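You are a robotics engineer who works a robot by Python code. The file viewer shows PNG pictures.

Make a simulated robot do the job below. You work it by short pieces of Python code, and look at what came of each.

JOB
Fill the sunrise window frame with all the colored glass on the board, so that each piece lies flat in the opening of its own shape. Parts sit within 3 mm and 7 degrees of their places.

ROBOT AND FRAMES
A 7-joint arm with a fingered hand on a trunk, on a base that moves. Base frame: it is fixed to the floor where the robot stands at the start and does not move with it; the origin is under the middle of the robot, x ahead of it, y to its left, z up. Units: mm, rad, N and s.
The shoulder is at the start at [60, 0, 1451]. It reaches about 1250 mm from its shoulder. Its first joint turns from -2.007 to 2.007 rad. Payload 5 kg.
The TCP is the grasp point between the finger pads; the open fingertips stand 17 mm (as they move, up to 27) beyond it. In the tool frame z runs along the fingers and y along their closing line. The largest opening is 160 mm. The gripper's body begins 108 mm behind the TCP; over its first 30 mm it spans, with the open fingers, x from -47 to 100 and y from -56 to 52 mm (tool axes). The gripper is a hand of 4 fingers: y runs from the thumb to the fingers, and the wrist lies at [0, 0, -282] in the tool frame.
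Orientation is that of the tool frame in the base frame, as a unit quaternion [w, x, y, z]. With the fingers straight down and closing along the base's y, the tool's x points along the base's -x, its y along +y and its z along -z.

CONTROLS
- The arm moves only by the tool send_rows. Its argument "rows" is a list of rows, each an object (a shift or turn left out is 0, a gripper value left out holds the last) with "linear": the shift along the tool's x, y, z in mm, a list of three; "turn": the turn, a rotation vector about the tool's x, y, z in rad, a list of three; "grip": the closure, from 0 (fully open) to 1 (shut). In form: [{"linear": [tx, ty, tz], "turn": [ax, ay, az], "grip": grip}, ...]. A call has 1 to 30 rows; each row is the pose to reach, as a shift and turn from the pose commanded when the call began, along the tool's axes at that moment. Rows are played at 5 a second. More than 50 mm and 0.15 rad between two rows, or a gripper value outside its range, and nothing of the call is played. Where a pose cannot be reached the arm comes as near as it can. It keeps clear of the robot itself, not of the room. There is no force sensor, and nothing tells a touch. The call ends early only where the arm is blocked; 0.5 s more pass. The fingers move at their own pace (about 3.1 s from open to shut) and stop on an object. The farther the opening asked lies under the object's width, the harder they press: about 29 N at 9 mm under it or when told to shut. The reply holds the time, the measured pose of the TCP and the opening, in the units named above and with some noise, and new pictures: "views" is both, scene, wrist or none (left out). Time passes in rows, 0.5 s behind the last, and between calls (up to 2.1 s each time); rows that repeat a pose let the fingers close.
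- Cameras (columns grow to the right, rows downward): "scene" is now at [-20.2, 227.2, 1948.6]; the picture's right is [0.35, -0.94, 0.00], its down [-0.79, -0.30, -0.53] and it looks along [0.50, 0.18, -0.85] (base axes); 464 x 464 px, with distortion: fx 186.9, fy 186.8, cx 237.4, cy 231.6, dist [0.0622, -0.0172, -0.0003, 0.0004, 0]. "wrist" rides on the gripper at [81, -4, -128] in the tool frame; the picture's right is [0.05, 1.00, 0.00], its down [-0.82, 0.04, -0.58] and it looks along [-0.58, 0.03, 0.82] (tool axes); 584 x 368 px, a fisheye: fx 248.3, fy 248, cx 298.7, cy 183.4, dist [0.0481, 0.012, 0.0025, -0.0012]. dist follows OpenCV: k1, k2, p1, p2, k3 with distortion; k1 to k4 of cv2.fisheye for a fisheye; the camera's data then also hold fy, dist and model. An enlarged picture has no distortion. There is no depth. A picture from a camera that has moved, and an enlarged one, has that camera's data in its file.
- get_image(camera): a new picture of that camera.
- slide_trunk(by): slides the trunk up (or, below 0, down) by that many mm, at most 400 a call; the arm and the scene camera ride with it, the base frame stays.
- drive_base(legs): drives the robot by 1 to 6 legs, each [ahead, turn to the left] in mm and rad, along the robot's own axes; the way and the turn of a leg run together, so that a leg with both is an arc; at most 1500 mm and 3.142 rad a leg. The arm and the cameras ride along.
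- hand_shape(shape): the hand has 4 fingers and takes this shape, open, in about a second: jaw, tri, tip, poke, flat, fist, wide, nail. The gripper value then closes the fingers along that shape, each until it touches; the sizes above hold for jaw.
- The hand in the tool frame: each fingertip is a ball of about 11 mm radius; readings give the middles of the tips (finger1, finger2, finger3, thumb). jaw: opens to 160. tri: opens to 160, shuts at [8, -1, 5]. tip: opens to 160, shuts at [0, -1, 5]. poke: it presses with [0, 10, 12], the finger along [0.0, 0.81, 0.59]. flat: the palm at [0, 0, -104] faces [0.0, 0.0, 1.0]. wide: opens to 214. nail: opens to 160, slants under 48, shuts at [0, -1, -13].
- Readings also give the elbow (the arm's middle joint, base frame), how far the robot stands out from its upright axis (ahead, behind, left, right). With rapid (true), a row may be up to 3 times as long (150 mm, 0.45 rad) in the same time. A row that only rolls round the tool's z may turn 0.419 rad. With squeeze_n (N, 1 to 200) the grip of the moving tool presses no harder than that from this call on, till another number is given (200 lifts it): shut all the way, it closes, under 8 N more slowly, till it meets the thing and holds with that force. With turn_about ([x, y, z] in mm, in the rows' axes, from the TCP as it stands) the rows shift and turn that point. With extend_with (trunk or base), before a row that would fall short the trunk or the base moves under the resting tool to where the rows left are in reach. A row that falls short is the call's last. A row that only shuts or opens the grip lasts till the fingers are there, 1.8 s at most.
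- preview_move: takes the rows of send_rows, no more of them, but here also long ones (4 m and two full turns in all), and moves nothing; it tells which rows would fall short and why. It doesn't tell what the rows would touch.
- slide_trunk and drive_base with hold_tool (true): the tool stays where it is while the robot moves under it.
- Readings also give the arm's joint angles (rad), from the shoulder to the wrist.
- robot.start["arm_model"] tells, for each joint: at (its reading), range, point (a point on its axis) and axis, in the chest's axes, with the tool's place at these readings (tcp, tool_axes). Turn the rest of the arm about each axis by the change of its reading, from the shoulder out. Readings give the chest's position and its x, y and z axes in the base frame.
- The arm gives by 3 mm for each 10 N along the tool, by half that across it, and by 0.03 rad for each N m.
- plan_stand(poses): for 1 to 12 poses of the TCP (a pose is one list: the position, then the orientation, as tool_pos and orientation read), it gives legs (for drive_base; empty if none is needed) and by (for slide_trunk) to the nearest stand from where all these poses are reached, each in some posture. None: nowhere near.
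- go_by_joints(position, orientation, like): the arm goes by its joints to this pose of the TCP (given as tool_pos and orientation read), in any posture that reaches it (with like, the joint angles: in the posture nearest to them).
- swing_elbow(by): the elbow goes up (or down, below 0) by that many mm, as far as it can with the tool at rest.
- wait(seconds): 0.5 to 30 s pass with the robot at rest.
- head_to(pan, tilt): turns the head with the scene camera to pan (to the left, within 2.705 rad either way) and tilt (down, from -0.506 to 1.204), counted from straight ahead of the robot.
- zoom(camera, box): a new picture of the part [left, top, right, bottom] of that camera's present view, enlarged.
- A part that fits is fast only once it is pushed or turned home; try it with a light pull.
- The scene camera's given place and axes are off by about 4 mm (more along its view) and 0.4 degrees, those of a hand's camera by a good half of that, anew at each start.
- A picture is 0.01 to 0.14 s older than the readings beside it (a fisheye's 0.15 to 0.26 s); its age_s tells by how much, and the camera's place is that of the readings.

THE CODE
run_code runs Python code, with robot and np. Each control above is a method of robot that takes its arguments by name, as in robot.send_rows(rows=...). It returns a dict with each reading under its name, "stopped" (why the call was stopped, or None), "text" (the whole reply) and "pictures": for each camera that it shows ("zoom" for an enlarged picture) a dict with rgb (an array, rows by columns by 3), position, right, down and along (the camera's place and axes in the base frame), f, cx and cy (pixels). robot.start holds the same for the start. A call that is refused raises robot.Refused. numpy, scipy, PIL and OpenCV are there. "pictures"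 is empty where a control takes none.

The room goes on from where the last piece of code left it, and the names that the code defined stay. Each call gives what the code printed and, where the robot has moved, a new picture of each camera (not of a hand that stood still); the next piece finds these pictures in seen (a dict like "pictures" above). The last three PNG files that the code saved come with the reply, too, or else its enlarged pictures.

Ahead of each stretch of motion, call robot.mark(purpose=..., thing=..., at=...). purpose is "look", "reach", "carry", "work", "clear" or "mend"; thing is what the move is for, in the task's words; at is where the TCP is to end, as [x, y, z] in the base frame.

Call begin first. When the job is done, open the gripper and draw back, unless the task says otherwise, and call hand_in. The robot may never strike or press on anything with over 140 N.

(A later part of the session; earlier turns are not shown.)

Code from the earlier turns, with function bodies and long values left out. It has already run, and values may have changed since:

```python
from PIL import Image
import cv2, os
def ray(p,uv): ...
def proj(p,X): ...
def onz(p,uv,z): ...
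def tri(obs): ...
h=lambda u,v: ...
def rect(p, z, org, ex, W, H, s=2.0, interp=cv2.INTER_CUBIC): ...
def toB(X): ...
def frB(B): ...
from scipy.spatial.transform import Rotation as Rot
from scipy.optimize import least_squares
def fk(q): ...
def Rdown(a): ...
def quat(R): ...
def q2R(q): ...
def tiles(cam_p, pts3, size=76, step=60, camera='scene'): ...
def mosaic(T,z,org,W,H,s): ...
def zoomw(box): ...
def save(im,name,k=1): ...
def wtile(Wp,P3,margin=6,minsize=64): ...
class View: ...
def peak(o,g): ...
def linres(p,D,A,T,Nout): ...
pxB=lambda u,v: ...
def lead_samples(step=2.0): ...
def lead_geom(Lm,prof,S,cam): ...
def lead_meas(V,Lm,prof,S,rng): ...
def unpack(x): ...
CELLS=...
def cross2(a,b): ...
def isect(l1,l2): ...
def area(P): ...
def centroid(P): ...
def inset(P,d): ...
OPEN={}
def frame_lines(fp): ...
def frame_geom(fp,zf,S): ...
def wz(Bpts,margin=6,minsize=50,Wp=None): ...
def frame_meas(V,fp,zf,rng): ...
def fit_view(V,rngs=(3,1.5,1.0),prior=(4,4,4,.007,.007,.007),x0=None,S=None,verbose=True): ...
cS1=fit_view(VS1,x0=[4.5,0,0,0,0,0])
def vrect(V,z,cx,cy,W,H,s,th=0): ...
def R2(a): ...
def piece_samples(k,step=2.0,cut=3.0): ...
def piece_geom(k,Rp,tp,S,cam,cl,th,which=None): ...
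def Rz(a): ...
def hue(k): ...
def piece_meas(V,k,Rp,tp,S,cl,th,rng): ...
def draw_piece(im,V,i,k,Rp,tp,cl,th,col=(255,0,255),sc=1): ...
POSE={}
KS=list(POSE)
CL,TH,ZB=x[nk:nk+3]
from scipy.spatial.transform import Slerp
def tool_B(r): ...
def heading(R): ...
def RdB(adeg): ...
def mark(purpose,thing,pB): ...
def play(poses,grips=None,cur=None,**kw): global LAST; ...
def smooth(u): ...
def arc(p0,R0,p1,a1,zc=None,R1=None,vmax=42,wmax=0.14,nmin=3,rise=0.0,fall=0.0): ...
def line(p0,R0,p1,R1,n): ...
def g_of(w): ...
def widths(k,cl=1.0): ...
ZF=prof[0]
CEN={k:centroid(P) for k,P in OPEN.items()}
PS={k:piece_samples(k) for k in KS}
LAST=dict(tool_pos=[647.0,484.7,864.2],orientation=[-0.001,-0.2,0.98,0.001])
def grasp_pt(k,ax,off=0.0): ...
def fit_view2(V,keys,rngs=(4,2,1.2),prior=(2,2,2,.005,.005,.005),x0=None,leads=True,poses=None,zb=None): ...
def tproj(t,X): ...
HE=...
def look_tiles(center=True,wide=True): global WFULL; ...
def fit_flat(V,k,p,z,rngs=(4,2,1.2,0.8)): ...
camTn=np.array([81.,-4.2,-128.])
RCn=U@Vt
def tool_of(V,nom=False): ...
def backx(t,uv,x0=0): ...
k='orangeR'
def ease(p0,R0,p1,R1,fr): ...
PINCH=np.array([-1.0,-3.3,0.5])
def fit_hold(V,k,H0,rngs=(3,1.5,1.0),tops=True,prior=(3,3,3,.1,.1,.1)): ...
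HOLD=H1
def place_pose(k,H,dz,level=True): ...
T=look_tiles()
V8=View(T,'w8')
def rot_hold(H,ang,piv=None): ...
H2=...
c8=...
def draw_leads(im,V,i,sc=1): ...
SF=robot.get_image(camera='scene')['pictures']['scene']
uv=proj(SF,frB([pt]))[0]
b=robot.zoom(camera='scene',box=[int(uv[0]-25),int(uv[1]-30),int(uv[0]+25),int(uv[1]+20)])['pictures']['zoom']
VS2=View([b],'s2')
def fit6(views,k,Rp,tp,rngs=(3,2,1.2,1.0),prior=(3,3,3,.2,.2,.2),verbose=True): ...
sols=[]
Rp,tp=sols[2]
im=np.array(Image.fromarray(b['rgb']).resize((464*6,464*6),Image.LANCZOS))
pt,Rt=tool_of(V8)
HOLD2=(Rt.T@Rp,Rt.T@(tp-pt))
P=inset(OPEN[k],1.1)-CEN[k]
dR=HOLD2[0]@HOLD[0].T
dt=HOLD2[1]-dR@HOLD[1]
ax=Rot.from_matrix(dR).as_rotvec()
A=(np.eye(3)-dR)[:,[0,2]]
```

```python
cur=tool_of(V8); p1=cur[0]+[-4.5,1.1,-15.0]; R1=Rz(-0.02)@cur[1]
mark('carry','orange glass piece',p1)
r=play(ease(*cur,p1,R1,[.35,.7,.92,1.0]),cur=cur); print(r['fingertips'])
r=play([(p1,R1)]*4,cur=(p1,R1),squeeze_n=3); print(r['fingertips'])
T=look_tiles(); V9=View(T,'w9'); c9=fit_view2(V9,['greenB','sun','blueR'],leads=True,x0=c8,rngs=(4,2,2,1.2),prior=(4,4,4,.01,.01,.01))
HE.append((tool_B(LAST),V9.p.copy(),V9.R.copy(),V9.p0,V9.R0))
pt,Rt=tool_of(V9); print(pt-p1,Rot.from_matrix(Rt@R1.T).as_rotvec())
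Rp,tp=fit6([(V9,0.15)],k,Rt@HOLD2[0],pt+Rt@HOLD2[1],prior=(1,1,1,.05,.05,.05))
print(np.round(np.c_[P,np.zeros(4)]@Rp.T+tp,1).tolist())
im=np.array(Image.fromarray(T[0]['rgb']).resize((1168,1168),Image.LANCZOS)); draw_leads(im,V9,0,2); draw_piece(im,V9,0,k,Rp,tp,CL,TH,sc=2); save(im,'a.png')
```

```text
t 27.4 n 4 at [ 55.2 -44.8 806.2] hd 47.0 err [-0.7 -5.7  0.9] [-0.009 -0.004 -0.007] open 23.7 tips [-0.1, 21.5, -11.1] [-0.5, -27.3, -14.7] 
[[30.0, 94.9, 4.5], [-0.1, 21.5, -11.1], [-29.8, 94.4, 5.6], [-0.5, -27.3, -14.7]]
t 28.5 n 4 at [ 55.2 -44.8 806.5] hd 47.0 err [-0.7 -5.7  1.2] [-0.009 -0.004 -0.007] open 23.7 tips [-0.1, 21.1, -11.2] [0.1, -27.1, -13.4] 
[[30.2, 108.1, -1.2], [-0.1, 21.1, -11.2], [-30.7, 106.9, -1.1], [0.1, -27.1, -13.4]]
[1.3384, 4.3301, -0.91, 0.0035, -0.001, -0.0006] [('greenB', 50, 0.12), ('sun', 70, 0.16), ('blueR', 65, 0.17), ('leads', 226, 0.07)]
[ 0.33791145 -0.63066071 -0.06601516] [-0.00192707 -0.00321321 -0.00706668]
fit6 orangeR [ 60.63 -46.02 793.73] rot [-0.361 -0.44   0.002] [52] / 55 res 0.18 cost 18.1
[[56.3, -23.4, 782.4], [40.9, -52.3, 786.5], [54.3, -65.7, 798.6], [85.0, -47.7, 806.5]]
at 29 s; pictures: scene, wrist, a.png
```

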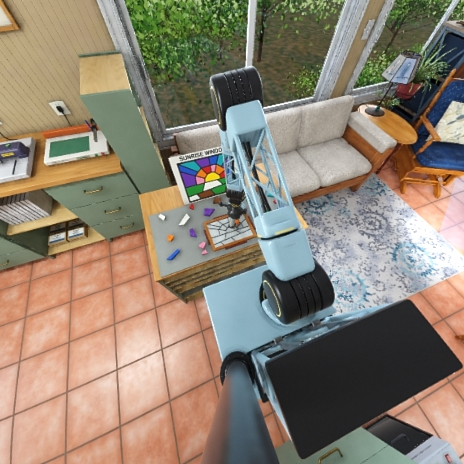

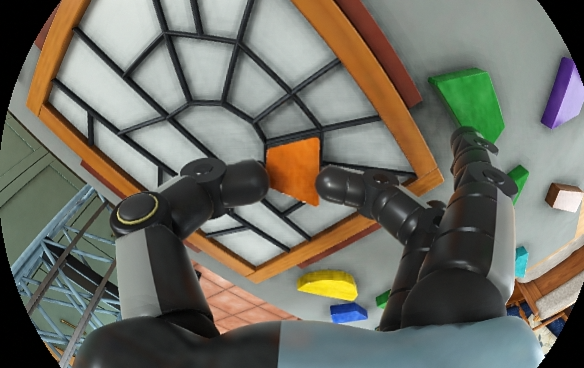

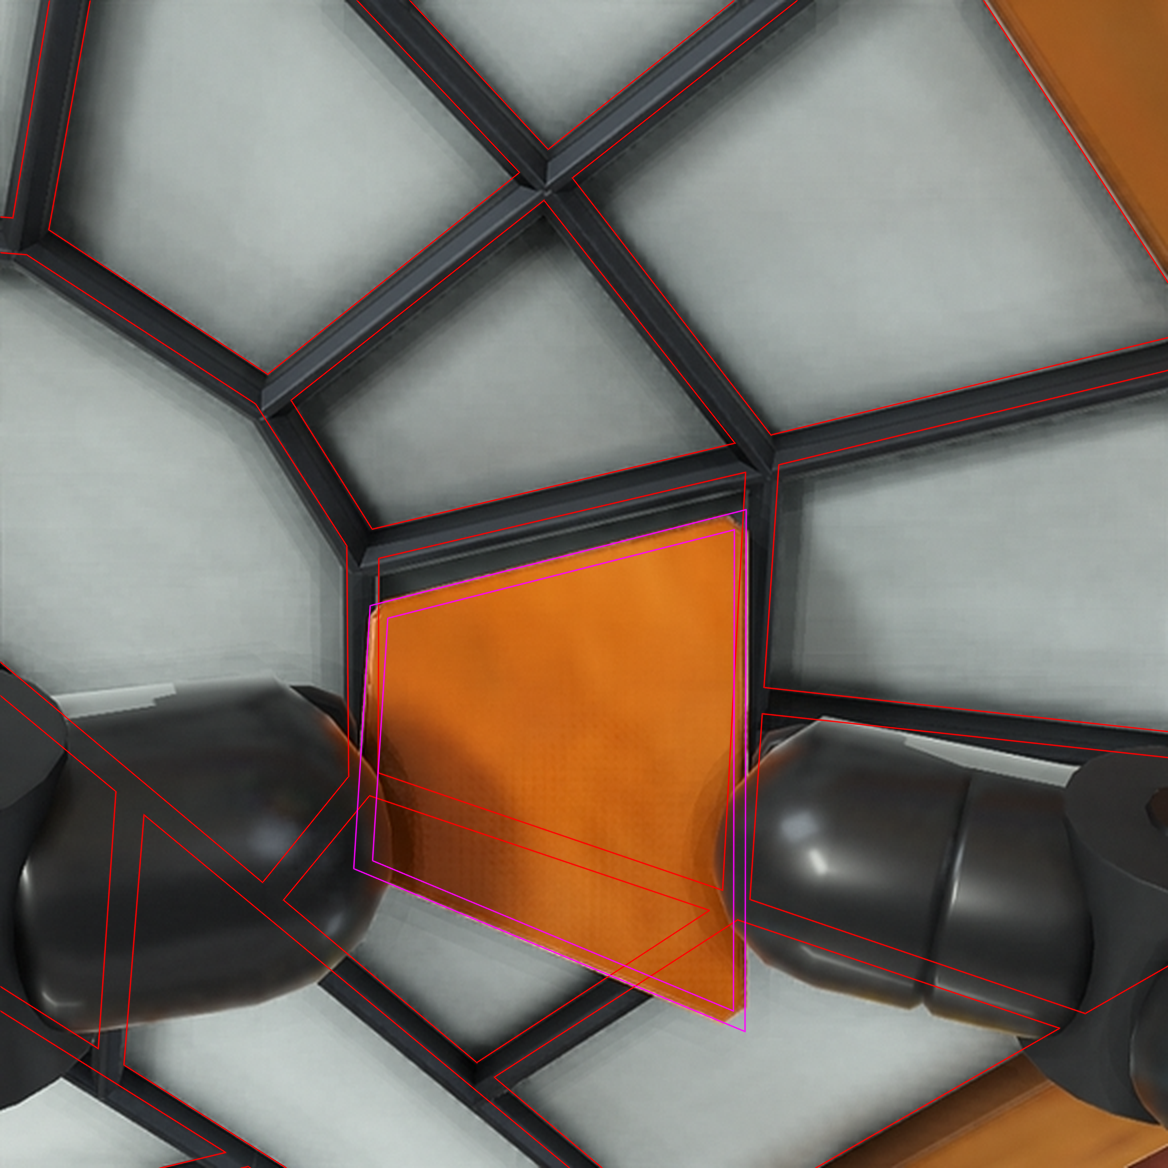

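```python
piv_t=np.array([-8,-2,0.3]); piv_B=pt+Rt@piv_t; piv_p=Rp.T@(piv_B-tp); print(piv_p)
low=np.r_[P[0],0]; low0=Rp@low+tp; low1=np.r_[P[0]+CEN[k],ZF]
rv=Rot.from_matrix(Rp).as_rotvec(); path=[]
Rend=Rt@Rot.from_rotvec([-0.026,0,0]).as_matrix(); print((Rend@[0,113,0])[2])
for f,fz in [(0.0,0.8),(0.15,1),(0.35,1),(0.55,1),(0.75,1),(0.9,1),(0.97,1)]:
    Rf=Rot.from_rotvec(rv*(1-f)).as_matrix(); lo=low0+(low1-low0)*np.array([min(1,0.3+f),min(1,0.3+f),fz])
    Rh=Slerp([0,1],Rot.from_matrix([Rt,Rend]))(f).as_matrix()
    path.append((lo+Rf@(piv_p-low)-Rh@piv_t,Rh))
print([np.round(q[0],1).tolist() for q in path])
```

```text
[ 4.71218588 -4.43283517  9.12768364]
4.184086736382341
[[55.5, -39.2, 803.5], [56.5, -40.0, 801.4], [57.7, -41.1, 799.0], [58.7, -41.9, 796.4], [59.6, -42.6, 793.5], [60.3, -43.3, 791.3], [60.6, -43.5, 790.2]]
at 29 s; pictures: none, as the robot has not moved
```

```python
mark('carry','orange glass piece',path[-1][0])
r=play(path,cur=(pt,Rt),squeeze_n=1.5); print(r['fingertips'])
T=look_tiles(); V10=View(T,'w10'); c10=fit_view2(V10,['greenB','sun','blueR'],leads=True,x0=c9,rngs=(4,2,2,1.2),prior=(4,4,4,.01,.01,.01))
HE.append((tool_B(LAST),V10.p.copy(),V10.R.copy(),V10.p0,V10.R0))
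pt,Rt=tool_of(V10); print(pt-path[-1][0],Rot.from_matrix(Rt@path[-1][1].T).as_rotvec())
Rp,tp=fit6([(V10,0.15)],k,np.eye(3),np.r_[CEN[k],ZF],prior=(3,3,3,.2,.2,.2)); print(tp-np.r_[CEN[k],ZF])
im=np.array(Image.fromarray(T[0]['rgb']).resize((1168,1168),Image.LANCZOS)); draw_leads(im,V10,0,2); draw_piece(im,V10,0,k,Rp,tp,CL,TH,sc=2); save(im,'a.png')
```

```text
t 30.4 n 7 at [ 58.7 -48.7 792.2] hd 47.0 err [-1.9 -5.2  2. ] [-0.005  0.008 -0.   ] open 24.9 tips [0.1, 22.0, -11.4] [-0.5, -28.0, -14.4] 
[[29.6, 117.7, -8.5], [0.1, 22.0, -11.4], [-29.9, 114.5, -6.7], [-0.5, -28.0, -14.4]]
[0.7575, 4.6324, -0.3732, 0.004, -0.0017, 0.0002] [('greenB', 47, 0.13), ('sun', 70, 0.18), ('blueR', 39, 0.15), ('leads', 202, 0.08)]
[-0.13063918 -0.00091949  0.455809  ] [-0.00112367  0.00689152  0.00013856]
fit6 orangeR [ 63.21 -48.2  776.97] rot [-0.043  0.003 -0.012] [49] / 55 res 0.28 cost 21.3
[ 2.64745164 -2.0733387  -3.25359712]
at 30 s; pictures: scene, wrist, a.png
```

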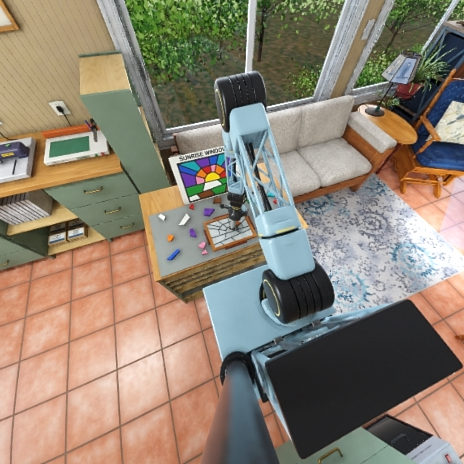

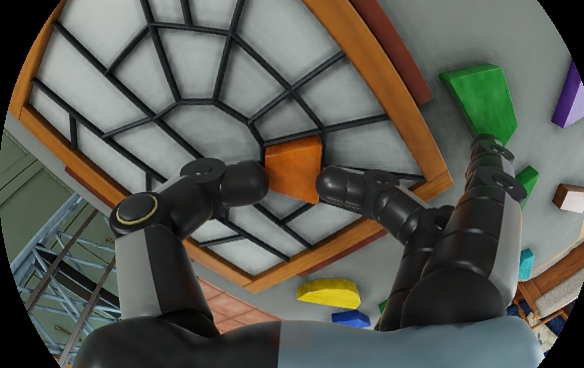

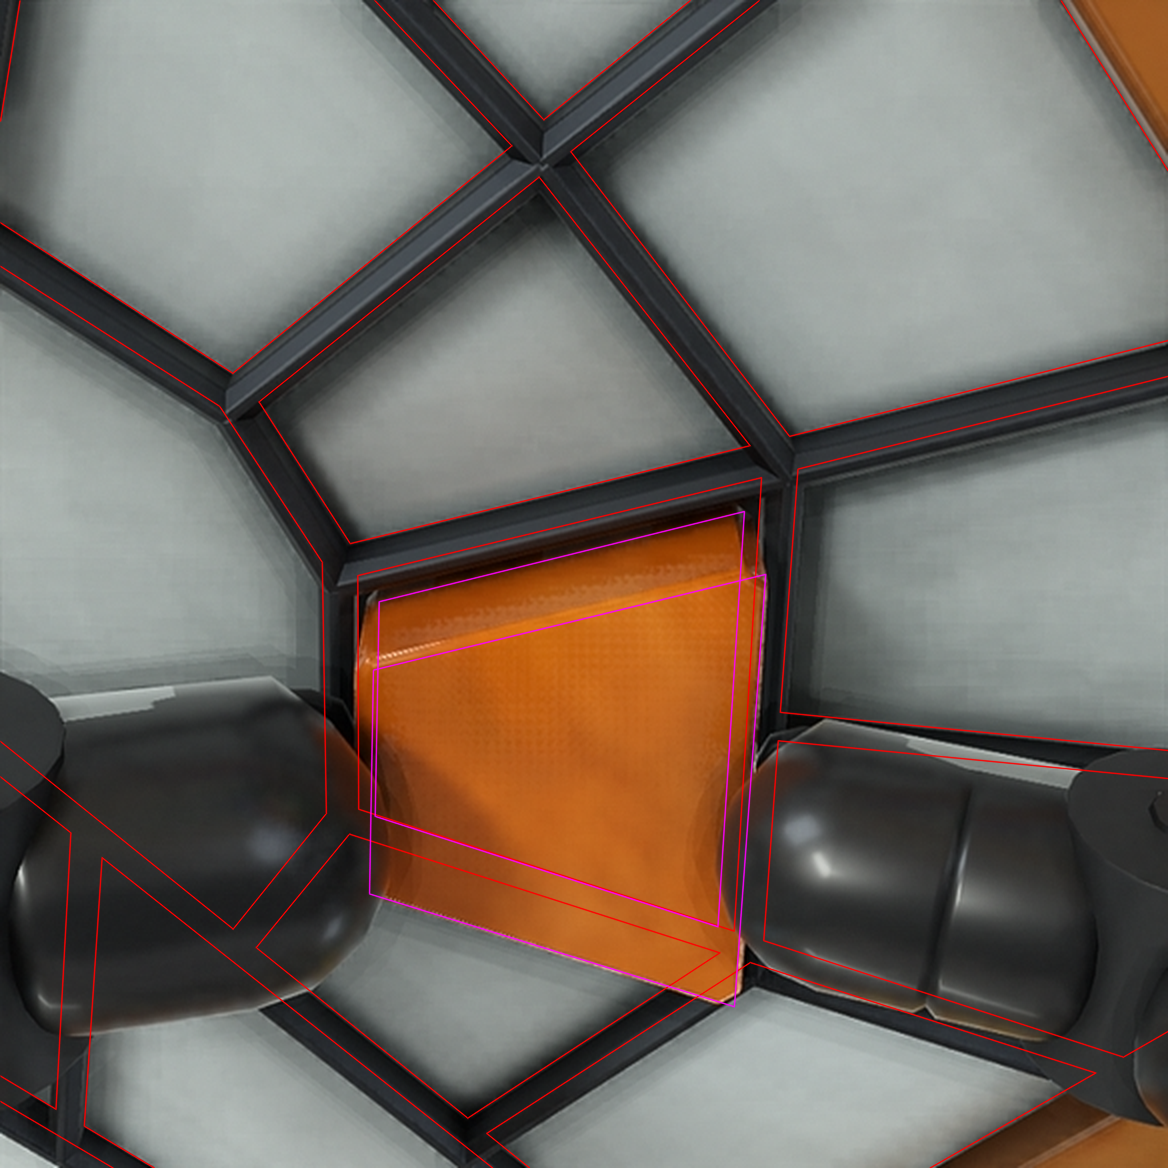

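```python
def pdist(Pn,q):
    A=Pn;E=np.roll(Pn,-1,0)-Pn; t=np.clip(((q-A)*E).sum(1)/(E*E).sum(1),0,1); d=np.linalg.norm(A+E*t[:,None]-q,axis=1).min()
    return -d if (cross2(E,q-A)>0).all() else d
FIN={k:inset(OPEN[k],1.0) for k in OPEN}
def grasps(k,maxang=17.5):
    P=FIN[k]-CEN[k]; P=P-0; com=centroid(P); out=[]; n=len(P)
    E=np.roll(P,-1,0)-P; Ls=np.linalg.norm(E,axis=1); Tn=E/Ls[:,None]; N=np.c_[Tn[:,1],-Tn[:,0]]
    for i in range(n):
        for j in range(i+1,n):
            d=N[i]-N[j]; d/=np.linalg.norm(d); al=np.degrees(np.arccos(N[i]@d))
            if al>maxang: continue
            best=None
            for off in np.arange(-4,4.01,0.5):
                o=com+off*np.array([-d[1],d[0]]); C=[];m=[]
                for e in (i,j):
                    u=cross2(P[e]-o,d)/cross2(d,E[e]); C.append(P[e]+u*E[e]); m.append(min(u,1-u)*Ls[e])
                w=np.linalg.norm(C[0]-C[1]); sc=abs(off)+3*max(0,5-min(m))
                if min(m)>3 and w<58 and (best is None or sc<best[0]): best=(sc,off,C,min(m),w)
            if best:
                _,off,C,m,w=best; B=[C[0]+10*N[i],C[1]+10*N[j]]; blk=set()
                for b_,sg in zip(B,(1,-1)):
                    for k2 in FIN:
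                        if k2!=k and min(pdist(FIN[k2],CEN[k]+b_+sg*d*s_) for s_ in (0,3))<11: blk.add(k2)
                out.append(dict(k=k,edges=(CELLS[k][i],CELLS[k][j]),ax=float(np.degrees(np.arctan2(d[1],d[0]))%180),al=al,off=off,C=C,N=[N[i],N[j]],m=m,w=w,blk=blk))
    return out
GR={k:grasps(k) for k in OPEN}
for k in GR:
    print(k,round(area(FIN[k])),[(g['edges'],round(g['ax']),'w',round(g['w']),'al',round(g['al']),'off',float(g['off']),'m',round(g['m']),sorted(g['blk'])) for g in GR[k]])
```

```text
purpleL 2905 [(('FL', 'g0'), 176, 'w', 54, 'al', 4, 'off', 0.0, 'm', 13, ['pinkL']), (('H', 'r1o'), 76, 'w', 55, 'al', 15, 'off', 0.0, 'm', 17, ['blueL', 'greenL'])]
blueL 1481 [(('r1o', 'd1'), 59, 'w', 20, 'al', 2, 'off', 0.0, 'm', 29, ['purpleL', 'tealL'])]
tealL 1936 [(('d1', 'r2o'), 43, 'w', 35, 'al', 13, 'off', 1.5, 'm', 5, ['blueL', 'purpleT']), (('d1', 'FT'), 73, 'w', 33, 'al', 17, 'off', 0.0, 'm', 9, ['blueL'])]
purpleT 1688 [(('r2o', 'r3o'), 13, 'w', 51, 'al', 16, 'off', 0.0, 'm', 9, ['blueT', 'tealL']), (('g2', 'FT'), 92, 'w', 33, 'al', 2, 'off', 0.0, 'm', 16, ['redT'])]
blueT 1091 [(('r3o', 'r4o'), 166, 'w', 33, 'al', 11, 'off', 0.0, 'm', 11, ['purpleT', 'tealR']), (('g3', 'FT'), 89, 'w', 32, 'al', 1, 'off', 0.0, 'm', 9, ['orangeR', 'pinkT'])]
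tealR 1685 [(('r4o', 'd2'), 143, 'w', 33, 'al', 11, 'off', 0.0, 'm', 8, ['blueT', 'purpleR'])]
purpleR 1557 [(('d2', 'r5o'), 125, 'w', 29, 'al', 8, 'off', 0.0, 'm', 13, ['blueR', 'tealR'])]
blueR 1457 [(('r5o', 'H'), 103, 'w', 42, 'al', 13, 'off', 0.0, 'm', 11, ['greenR', 'purpleR']), (('g5', 'FR'), 180, 'w', 34, 'al', 0, 'off', 0.0, 'm', 12, ['orangeR', 'redR'])]
pinkL 1023 [(('g0', 's0'), 169, 'w', 38, 'al', 3, 'off', 0.0, 'm', 7, ['purpleL', 'sun']), (('H', 'r1i'), 76, 'w', 28, 'al', 14, 'off', 0.0, 'm', 15, ['greenL', 'orangeL'])]
orangeL 1040 [(('r1i', 'r2i'), 46, 'w', 30, 'al', 16, 'off', 0.0, 'm', 13, ['pinkL', 'redT']), (('s1', 'g1'), 130, 'w', 37, 'al', 5, 'off', 0.0, 'm', 7, ['blueL', 'sun', 'tealL'])]
redT 808 [(('r2i', 'r3i'), 14, 'w', 29, 'al', 17, 'off', 0.0, 'm', 10, ['orangeL', 'pinkT']), (('s2', 'g2'), 98, 'w', 29, 'al', 5, 'off', 0.0, 'm', 8, ['purpleT', 'sun'])]
pinkT 528 [(('r3i', 'r4i'), 165, 'w', 19, 'al', 12, 'off', 0.0, 'm', 10, ['orangeR', 'redT']), (('s3', 'g3'), 82, 'w', 28, 'al', 6, 'off', -1.5, 'm', 5, ['blueT', 'sun'])]
orangeR 1118 [(('s4', 'g4'), 48, 'w', 33, 'al', 2, 'off', 0.0, 'm', 10, ['purpleR', 'sun', 'tealR'])]
redR 721 [(('r5i', 'H'), 103, 'w', 24, 'al', 13, 'off', 0.0, 'm', 11, ['greenR', 'orangeR']), (('s5', 'g5'), 6, 'w', 31, 'al', 6, 'off', 0.5, 'm', 5, ['blueR', 'sun'])]
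sun 2045 [(('H', 's3'), 83, 'w', 35, 'al', 7, 'off', 4.0, 'm', 5, ['pinkT', 'redT', 'whiteM']), (('H', 's2'), 97, 'w', 35, 'al', 7, 'off', -0.5, 'm', 5, ['pinkT', 'redT', 'whiteM'])]
greenL 3089 [(('SL', 'H'), 93, 'w', 39, 'al', 3, 'off', 0.0, 'm', 30, ['brownL', 'purpleL', 'whiteB'])]
whiteM 2535 [(('SL', 'H'), 93, 'w', 31, 'al', 3, 'off', 0.0, 'm', 29, ['brownL', 'greenB', 'sun'])]
greenR 1737 [(('SL', 'H'), 93, 'w', 24, 'al', 3, 'off', 0.0, 'm', 26, ['blueR', 'brownR', 'redR'])]
whiteB 1041 [(('FL', 'n1'), 13, 'w', 45, 'al', 13, 'off', 0.0, 'm', 5, ['brownL', 'greenL']), (('FB', 'SL'), 93, 'w', 23, 'al', 3, 'off', 0.0, 'm', 17, ['greenL'])]
brownL 1945 [(('FB', 'SL'), 93, 'w', 29, 'al', 3, 'off', 0.0, 'm', 25, ['greenL', 'whiteM'])]
greenB 2302 [(('FB', 'SL'), 93, 'w', 35, 'al', 3, 'off', 0.0, 'm', 23, ['whiteM'])]
brownR 2104 [(('n3', 'FR'), 169, 'w', 50, 'al', 11, 'off', 0.0, 'm', 14, ['greenB']), (('FB', 'SL'), 93, 'w', 41, 'al', 3, 'off', 0.0, 'm', 17, ['greenR'])]
at 30 s; pictures: none, as the robot has not moved
```

```python
import random
def gcost(g,done): 
    nb=len(g['blk']&done)
    return (1.0+0.05*nb if nb else 0)+0.002*g['al']**2+0.05*abs(g['off'])+0.05*max(0,7-g['m'])
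def ocost(o,done0,ret=False):
    done=set(done0); c=0; out=[]
    for k in o:
        g=min(GR[k],key=lambda g:gcost(g,done)); c+=gcost(g,done); out.append((k,g['edges'],sorted(g['blk']&done))); done.add(k)
    return out if ret else c
rest=[k for k in OPEN if k!='orangeR']; random.seed(1); bests=[]
for run in range(6):
    o=rest[:]; random.shuffle(o); c=ocost(o,{'orangeR'}); b=(c,o[:])
    for it in range(12000):
        Tm=0.4*(1-it/12000)+0.01; o2=o[:]; o2.insert(random.randrange(21),o2.pop(random.randrange(21))); c2=ocost(o2,{'orangeR'})
        if c2<c or random.random()<np.exp((c-c2)/Tm):
            o,c=o2,c2
            if c<b[0]: b=(c,o[:])
    bests.append(b); print(round(b[0],2))
bests.sort(); 
for row in ocost(bests[0][1],{'orangeR'},True): print(row)
```

```text
10.46
10.46
10.46
10.46
10.46
10.46
('greenR', ('SL', 'H'), [])
('purpleL', ('FL', 'g0'), [])
('brownR', ('n3', 'FR'), [])
('whiteB', ('FB', 'SL'), [])
('redT', ('s2', 'g2'), [])
('pinkL', ('H', 'r1i'), [])
('redR', ('s5', 'g5'), [])
('pinkT', ('s3', 'g3'), [])
('orangeL', ('s1', 'g1'), [])
('purpleR', ('d2', 'r5o'), [])
('tealL', ('d1', 'r2o'), [])
('sun', ('H', 's2'), ['pinkT', 'redT'])
('blueL', ('r1o', 'd1'), ['purpleL', 'tealL'])
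('blueT', ('r3o', 'r4o'), [])
('tealR', ('r4o', 'd2'), ['blueT', 'purpleR'])
('greenB', ('FB', 'SL'), [])
('brownL', ('FB', 'SL'), [])
('whiteM', ('SL', 'H'), ['brownL', 'greenB', 'sun'])
('purpleT', ('g2', 'FT'), ['redT'])
('greenL', ('SL', 'H'), ['brownL', 'purpleL', 'whiteB'])
('blueR', ('g5', 'FR'), ['orangeR', 'redR'])
at 30 s; pictures: none, as the robot has not moved
```

```python
cur=tool_of(V10)
mark('clear','orange glass piece',cur[0]+[0,0,48])
path=[(cur[0]+[0,0,d],cur[1]) for d in [0,1,9,24,40,48]]
r=play(path,[g_of(36)]*6,cur=cur,squeeze_n=200); CUR=path[-1]
k='greenR'; G=GR[k][0]
hd=(G['ax']+np.degrees(POSE[k][2]))%360; mid=POSE[k][:2]+R2(POSE[k][2])@((G['C'][0]+G['C'][1])/2); print(hd,mid)
mark('reach','green glass piece',[*mid,799])
r=robot.hand_shape(shape='tip'); print(r['t'],r['fingertips'],r['tool_pos'])
pH=np.r_[mid,826]-RdB(hd)@np.array([-2,-2.5,0])
path=arc(*CUR,pH,hd,vmax=21); print(len(path))
r=play(path,[g_of(38)]*len(path),cur=CUR); print(r['fingertips']); CUR=path[-1]
```

```text
t 33.5 n 6 at [ 60.9 -48.7 837.7] hd 47.0 err [ 0.4 -5.2 -0.9] [-0.    -0.006 -0.   ] open 35.7 tips [0.6, 28.1, -11.2] [0.0, -31.7, -14.1] 
57.28477884523437 [227.6128423   81.19043223]
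34.4 [[30.5, 121.4, -11.7], [-0.1, 88.4, 6.8], [-29.8, 125.1, -14.9], [0.2, -90.0, 5.0]] [632.2, 486.1, 837.7]
13
t 38.1 n 13 at [225.5  79.8 825.8] hd 57.2 err [-1.8 -4.6 -0.2] [-0.005 -0.006 -0.001] open 38.3 tips [-0.4, 28.9, 6.3] [-0.3, -32.4, 3.8] 
[[29.9, 122.4, -13.1], [-0.4, 28.9, 6.3], [-30.0, 124.3, -14.9], [-0.3, -32.4, 3.8]]
at 38 s; pictures: scene, wrist
```

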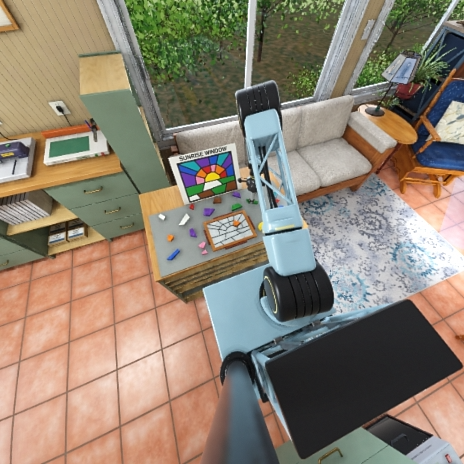

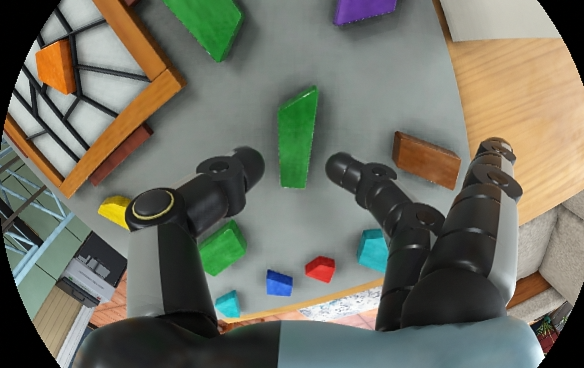

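```python
T=look_tiles(); V11=View(T,'w11'); c11=fit_view2(V11,['greenB','purpleT','brownL','greenL','blueT','redT','tealL','greenR'],leads=True,x0=c10,rngs=(4,2,2,1.2),prior=(4,4,4,.01,.01,.01))
HE.append((tool_B(LAST),V11.p.copy(),V11.R.copy(),V11.p0,V11.R0))
pt,Rt=tool_of(V11); print(pt-CUR[0],Rot.from_matrix(Rt@CUR[1].T).as_rotvec()); print(fit_flat(V11,k,POSE[k],ZB),POSE[k])
FA2=zoomw([205,130,275,200]); FB2=zoomw([315,135,385,205])
def tproj(t,X): 
    c=(np.atleast_2d(X)-camTn)@RCn.T; return np.c_[t['cx']+t['f']*c[:,0]/c[:,2],t['cy']+t['f']*c[:,1]/c[:,2]],c
DT=np.array([-2,-2.5,0.])
for n,t,tip,rad in [('a',FA2,LAST['fingertips'][3],12.4),('b',FB2,LAST['fingertips'][1],10.5)]:
    im=np.array(Image.fromarray((255*(t['rgb']/255.)**0.55).astype(np.uint8)).resize((876,876),Image.LANCZOS))
    uv,c=tproj(t,tip+DT); print(uv*1.5,t['f'],t['f']/c[0,2]*1.5)
    cv2.circle(im,tuple(np.int32(uv[0]*1.5)),int(rad*t['f']/c[0,2]*1.5),(255,0,0),1); cv2.circle(im,tuple(np.int32(uv[0]*1.5)),3,(255,0,0),-1)
    save(im,n+'.png')
SF=robot.get_image(camera='scene')['pictures']['scene']; uv=proj(SF,frB([[40,-50,790]]))[0]
b=robot.zoom(camera='scene',box=[int(uv[0]-30),int(uv[1]-30),int(uv[0]+30),int(uv[1]+30)])['pictures']['zoom']; save(b['rgb'],'c.png',2)
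```

```text
[2.5969, 4.0297, -0.8484, 0.0016, -0.0, 0.0023] [('greenB', 76, 0.23), ('purpleT', 34, 0.12), ('brownL', 85, 0.13), ('greenL', 89, 0.14), ('blueT', 53, 0.1), ('redT', 44, 0.05), ('tealL', 62, 0.21), ('greenR', 87, 0.09), ('leads', 90, 0.13)]
[ 0.58755243 -0.10399292 -1.18317283] [-0.00065419 -0.00619309  0.00292224]
(array([227.87837813,  81.9694135 ,   5.66893114]), 1.0, 0.08043520500035584) [227.93097414  81.8843886    5.66717974]
[[502.8724673  483.35060171]] 1929.5 18.703256914384788
[[295.7699878  445.05200571]] 1957.9 18.51656460110094
at 38 s; pictures: a.png, b.png, c.png
```

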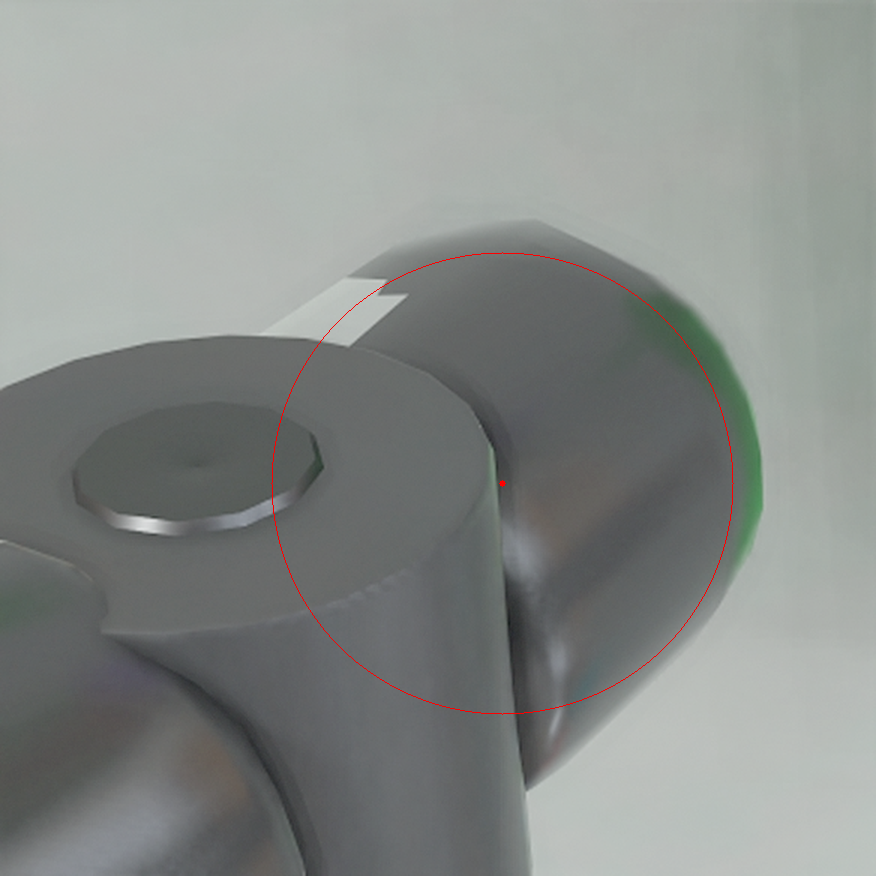

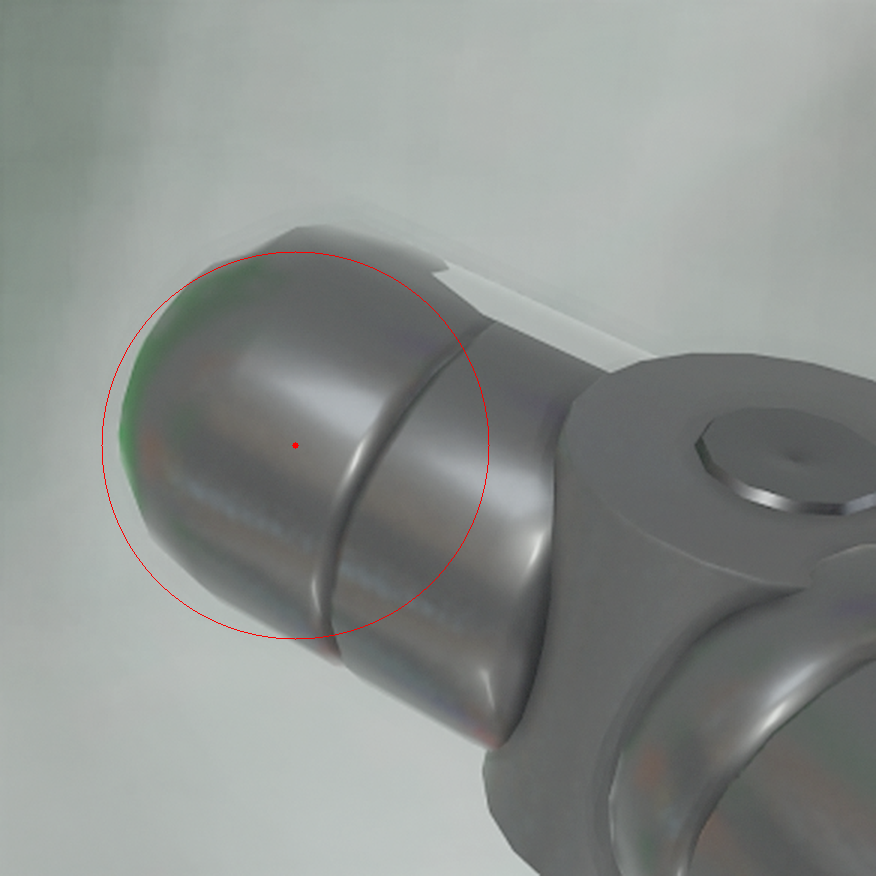

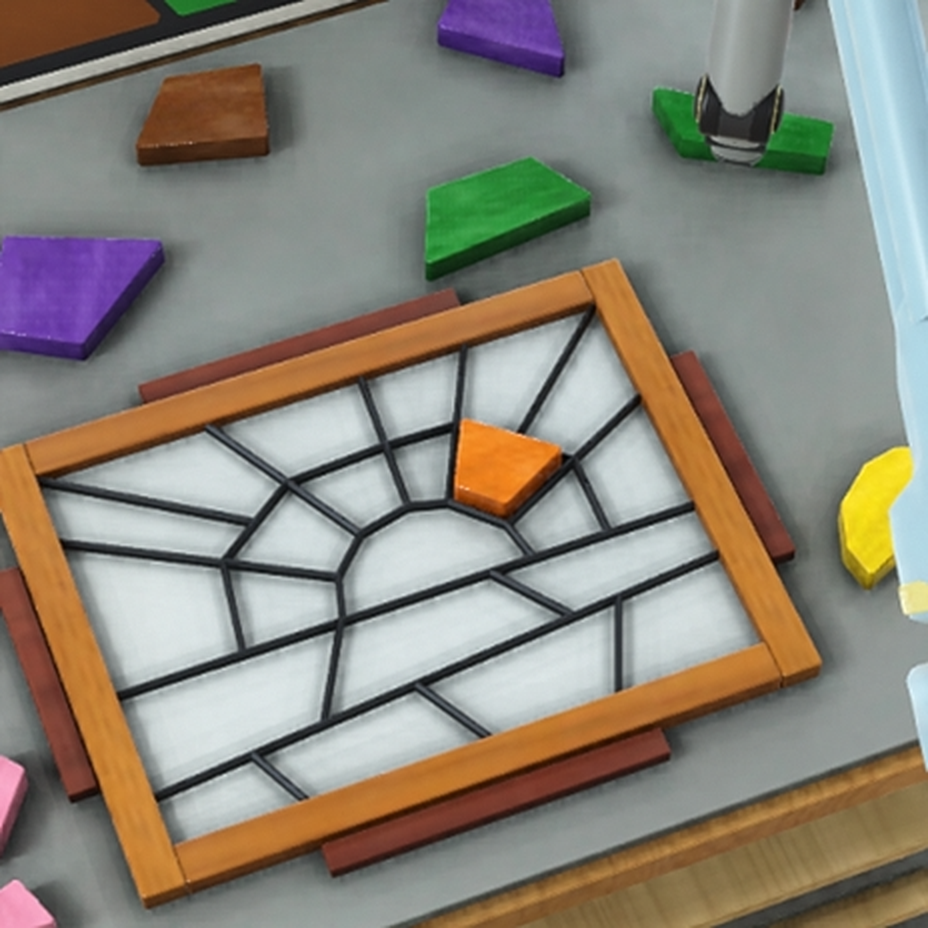

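```python
src4=r'''
PINCH=np.array([-1.5,-2.1,17.2]); RF,RT_=10.5,12.4
def grasp_pose(k,G,hd_hint,depth,pose=None,zb=None):
    pose=POSE[k] if pose is None else pose; zb=ZB if zb is None else zb
    R=R2(pose[2]); C=[pose[:2]+R@c for c in G['C']]; N=[R@n for n in G['N']]
    yh=np.array([np.cos(np.radians(hd_hint)),np.sin(np.radians(hd_hint))]); f=0 if N[0]@yh>0 else 1
    re=lambda r:np.sqrt(r*r-max(0,r-depth)**2)
    Bf=C[f]+N[f]*re(RF); Bt=C[1-f]+N[1-f]*re(RT_); y=(Bf-Bt)/np.linalg.norm(Bf-Bt)
    hd=np.degrees(np.arctan2(y[1],y[0])); hd+=360*np.round((hd_hint-hd)/360)
    c=(Bf-RF*y+Bt+RT_*y)/2; Rg=RdB(hd)
    # opening that clears the widest place the balls pass on the way down
    wopen=np.linalg.norm((C[f]+N[f]*RF)-(C[1-f]+N[1-f]*RT_))-RF-RT_
    return np.r_[c,zb+TH-depth]-Rg@PINCH,Rg,hd,wopen
def register(name,keys,x0=None,leads=True,wide=True):
    T=look_tiles(wide=wide); V=View(T,name)
    if x0 is None:
        Rn=V.R0.T@RCn; x0=np.r_[(Rn-RdB(179))@np.array([2.0,2.0,0])+[0,0,-0.8],0,0,0]
    c=fit_view2(V,keys,leads=leads,x0=x0,rngs=(4,2,2,1.2),prior=(4,4,4,.01,.01,.01))
    HE.append((tool_B(LAST),V.p.copy(),V.R.copy(),V.p0,V.R0)); return V
def show(V,items,name='a.png',leads=False,i=0,sc=1.6):
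    t=V.tiles[i]['rgb']; im=np.array(Image.fromarray(t).resize((int(584*sc),int(584*sc)),Image.LANCZOS)); sc=int(584*sc)/584
    if leads: draw_leads(im,V,i,sc)
    for k,R,t_ in items: draw_piece(im,V,i,k,R,t_,CL,TH,sc=sc)
    save(im,name)
'''
exec(src4)
LOOSE=[kk for kk in KS if kk!='orangeR']
def near(V,excl=(),n=8):
    pt,Rt=tool_of(V); c=pt[:2]-Rt[:2,0]*20
    return sorted([kk for kk in LOOSE if kk not in excl and not kk.startswith('white')],key=lambda kk:np.linalg.norm(POSE[kk][:2]-c))[:n]
POSE[k]=fit_flat(V11,k,POSE[k],ZB)[0]
pG,Rg,hd,wo=grasp_pose(k,G,57,7.0); print(pG,hd,wo)
cur=tool_of(V11); path=ease(*cur,pG,Rg,[.3,.65,.9,1.0])+[(pG,Rg)]*2
r=play(path,[None]*4+[1.0,1.0],cur=cur,squeeze_n=5); print(r['fingertips'])
V12=register('w12',near(V11,[k]))
pt,Rt=tool_of(V12); print(pt-pG,Rot.from_matrix(Rt@Rg.T).as_rotvec())
pf,fr,e=fit_flat(V12,k,POSE[k],ZB); print(pf-POSE[k],fr,e); show(V12,[(k,Rz(pf[2]),np.r_[pf[:2],ZB])])
```

```text
[227.99553943  83.86693003 799.34179739] 57.45772792099058 23.647557760602766
t 41.1 n 6 at [227.   78.8 801.9] hd 57.2 err [-1.  -5.1  2.6] [-0.002  0.001 -0.005] open 17.8 tips [0.3, 16.7, 5.6] [0.2, -22.0, 3.3] 
[[29.6, 110.6, -3.9], [0.3, 16.7, 5.6], [-29.7, 107.3, -2.9], [0.2, -22.0, 3.3]]
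[1.9396, 3.9563, -0.8388, 0.0016, -0.0001, 0.001] [('brownL', 54, 0.14), ('greenB', 68, 0.15), ('purpleT', 40, 0.07), ('greenL', 57, 0.09), ('tealL', 29, 0.15), ('redT', 44, 0.06), ('blueT', 53, 0.11), ('sun', 57, 0.1), ('leads', 60, 0.33)]
[0.32245192 0.82270646 1.4399922 ] [ 0.0022121   0.00271647 -0.00083897]
[-0.06087081 -0.08289555  0.00029611] 0.8390804597701149 0.0828957703215849
at 41 s; pictures: scene, wrist, a.png
```

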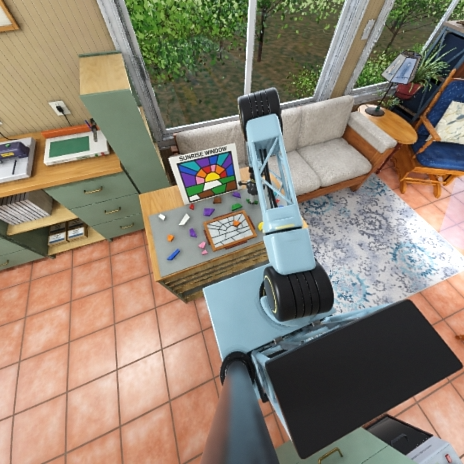

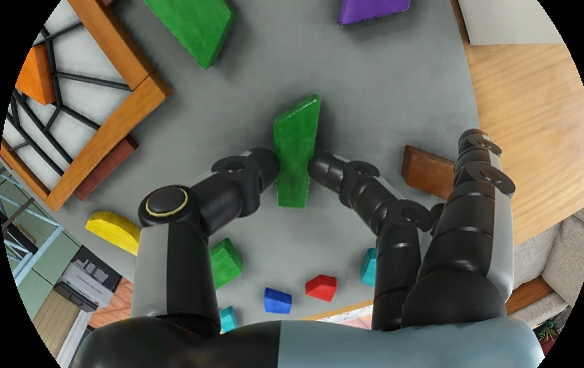

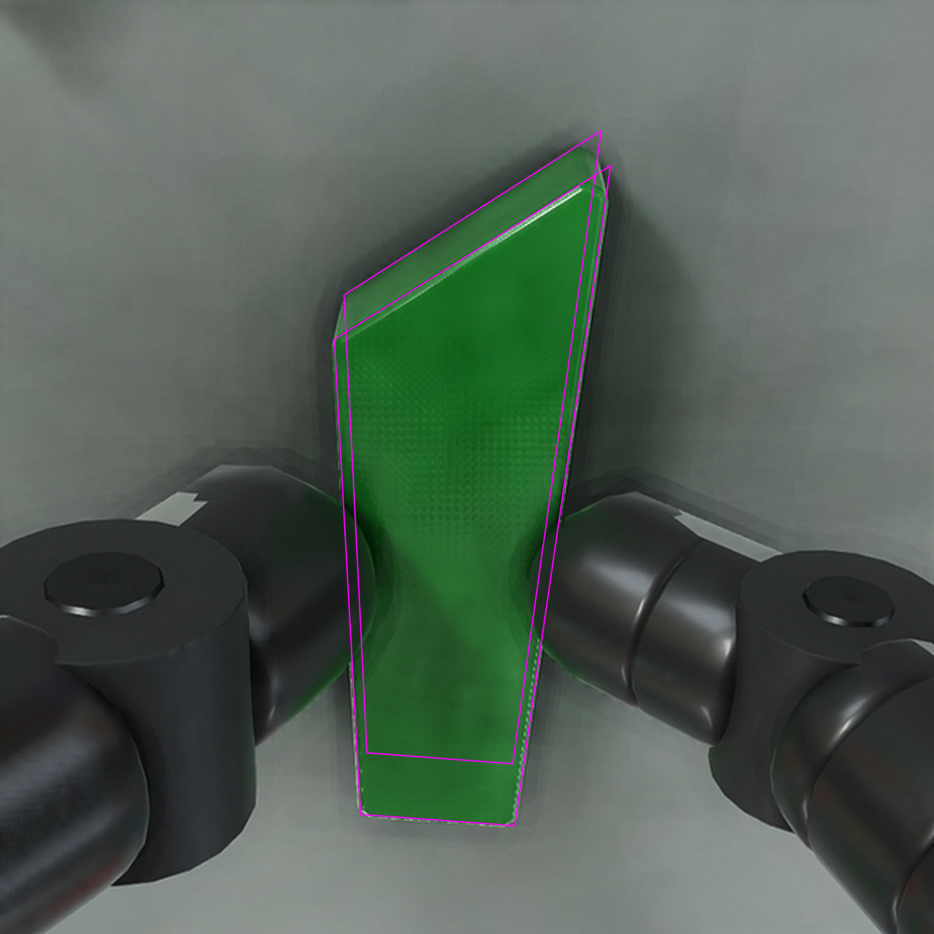

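```python
cur=tool_of(V12); HOLD=(cur[1].T@Rz(pf[2]),cur[1].T@(np.r_[pf[:2],ZB]-cur[0])); print(HOLD[1])
mark('carry','green glass piece',[*CEN[k],803])
path=[(cur[0]+[0,0,d],cur[1]) for d in [3,9,17,22,24]]
r=play(path,cur=cur); print(r['fingertips']); CUR=path[-1]
T=look_tiles(wide=False); V13=View(T,'w13'); H1=fit_hold(V13,k,HOLD)
pt,Rt=tool_of(V13); show(V13,[(k,Rt@H1[0],pt+Rt@H1[1])] if H1 else [])
```

```text
[-1.17347954 -2.64118125 24.51381365]
t 42.6 n 5 at [226.4  78.8 825.7] hd 57.2 err [-1.9 -5.8  0.9] [-0.002 -0.003 -0.004] open 0.0 tips [0.2, 8.6, 7.1] [-1.2, -12.8, 4.1] 
[[29.8, 123.9, -14.6], [0.2, 8.6, 7.1], [-29.9, 124.1, -14.6], [-1.2, -12.8, 4.1]]
hold: d [ 6.5600e-01 -8.8000e-01  2.2132e+01  5.0000e-03  1.9000e-02 -3.0000e-02] sd [0.21  0.065 0.315 0.018 0.006 0.002] 60 / 87 res 0.026
at 43 s; pictures: scene, wrist, a.png
```

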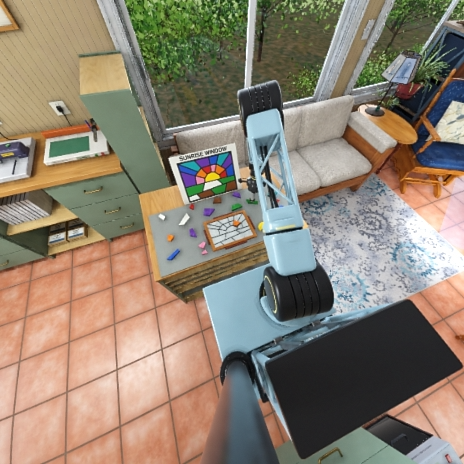

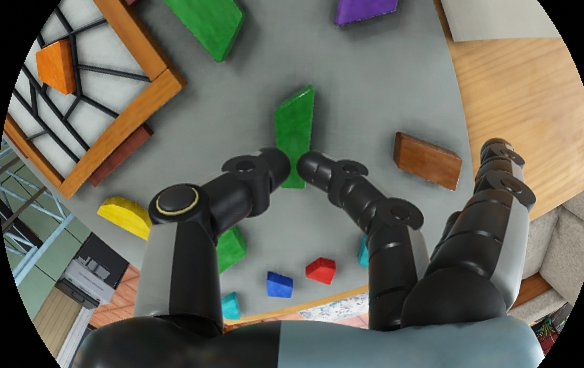

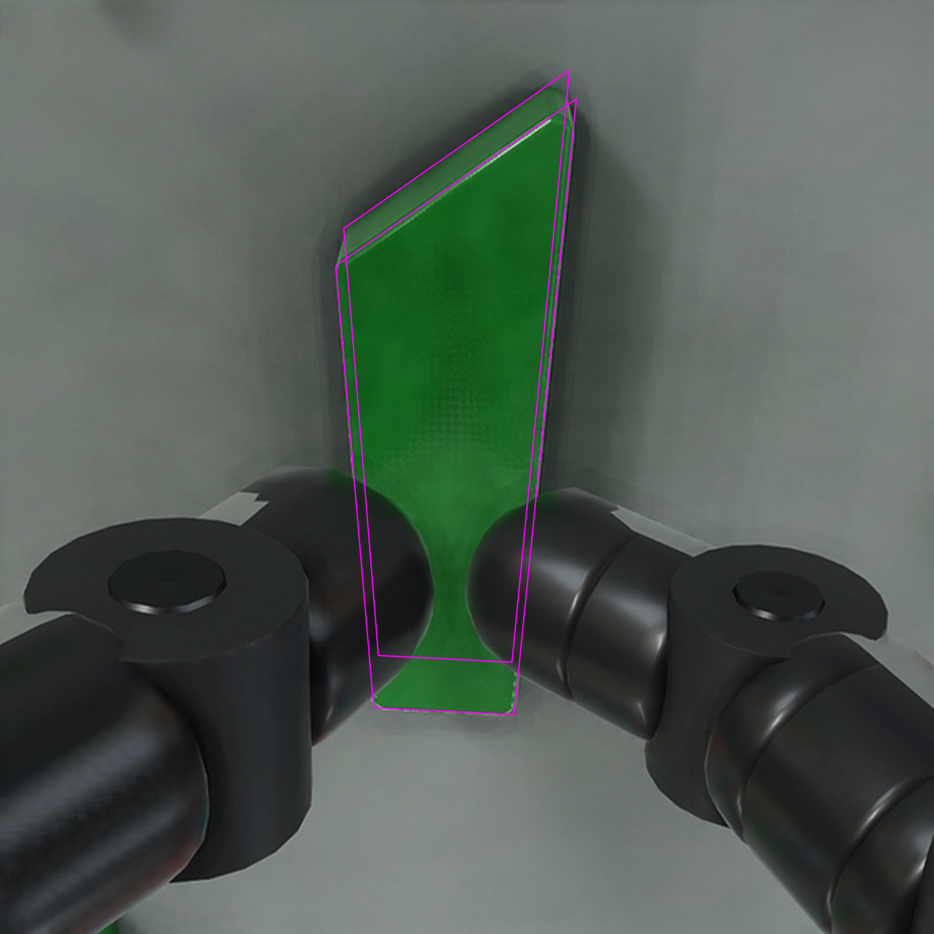

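```python
V13=register('w13',near(V11,[k])); POSE[k],fr,e=fit_flat(V13,k,POSE[k],ZB); print(POSE[k],fr,e)
cur=tool_of(V13); print(cur[0]-CUR[0])
pG,Rg,hd,wo=grasp_pose(k,G,57,9.5); print(pG,hd,wo)
mark('mend','green glass piece',pG)
path=ease(*cur,pG,Rg,[.03,.1,.22,.45,.72,.92,1.0])+[(pG,Rg)]*2
r=play(path,[g_of(34)]*7+[1.0,1.0],cur=cur,squeeze_n=5); print(r['fingertips'])
V14=register('w14',near(V11,[k]))
pt,Rt=tool_of(V14); print(pt-pG,Rot.from_matrix(Rt@Rg.T).as_rotvec())
pf,fr,e=fit_flat(V14,k,POSE[k],ZB); print(pf-POSE[k],fr,e); show(V14,[(k,Rz(pf[2]),np.r_[pf[:2],ZB])])
```

```text
[1.123, 5.203, 0.9655, 0.0031, -0.0001, 0.0011] [('brownL', 85, 0.11), ('greenB', 76, 0.25), ('purpleT', 34, 0.04), ('greenL', 41, 0.09), ('tealL', 22, 0.11), ('redT', 44, 0.06), ('blueT', 53, 0.1), ('sun', 56, 0.08), ('leads', 74, 0.22)]
[226.53826505  80.29272934   5.69790396] 0.6896551724137931 0.0920904141289185
[-0.51861382 -1.12019756 -0.71332923]
[226.53965753  82.03020865 796.84179739] 59.13445887059379 23.647557760602787
t 45.8 n 9 at [223.5  76.7 798.9] hd 59.0 err [-3.  -5.3  2.1] [-0.001 -0.003 -0.002] open 20.1 tips [-0.2, 20.5, 6.4] [-0.1, -23.2, 4.3] 
[[30.6, 110.9, -5.2], [-0.2, 20.5, 6.4], [-30.2, 111.1, -4.2], [-0.1, -23.2, 4.3]]
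[1.1226, 4.4986, -1.5757, 0.0034, 0.0008, 0.0013] [('brownL', 59, 0.11), ('greenB', 65, 0.18), ('purpleT', 42, 0.08), ('greenL', 53, 0.09), ('tealL', 32, 0.18), ('redT', 44, 0.06), ('blueT', 53, 0.11), ('sun', 60, 0.12), ('leads', 60, 0.35)]
[-0.28237616  0.29724216 -0.0561201 ] [ 1.15965415e-03 -7.47591594e-05 -1.44975842e-03]
[0.29252994 0.18149685 0.00219097] 0.9195402298850575 0.09032041416277892
at 46 s; pictures: scene, wrist, a.png
```

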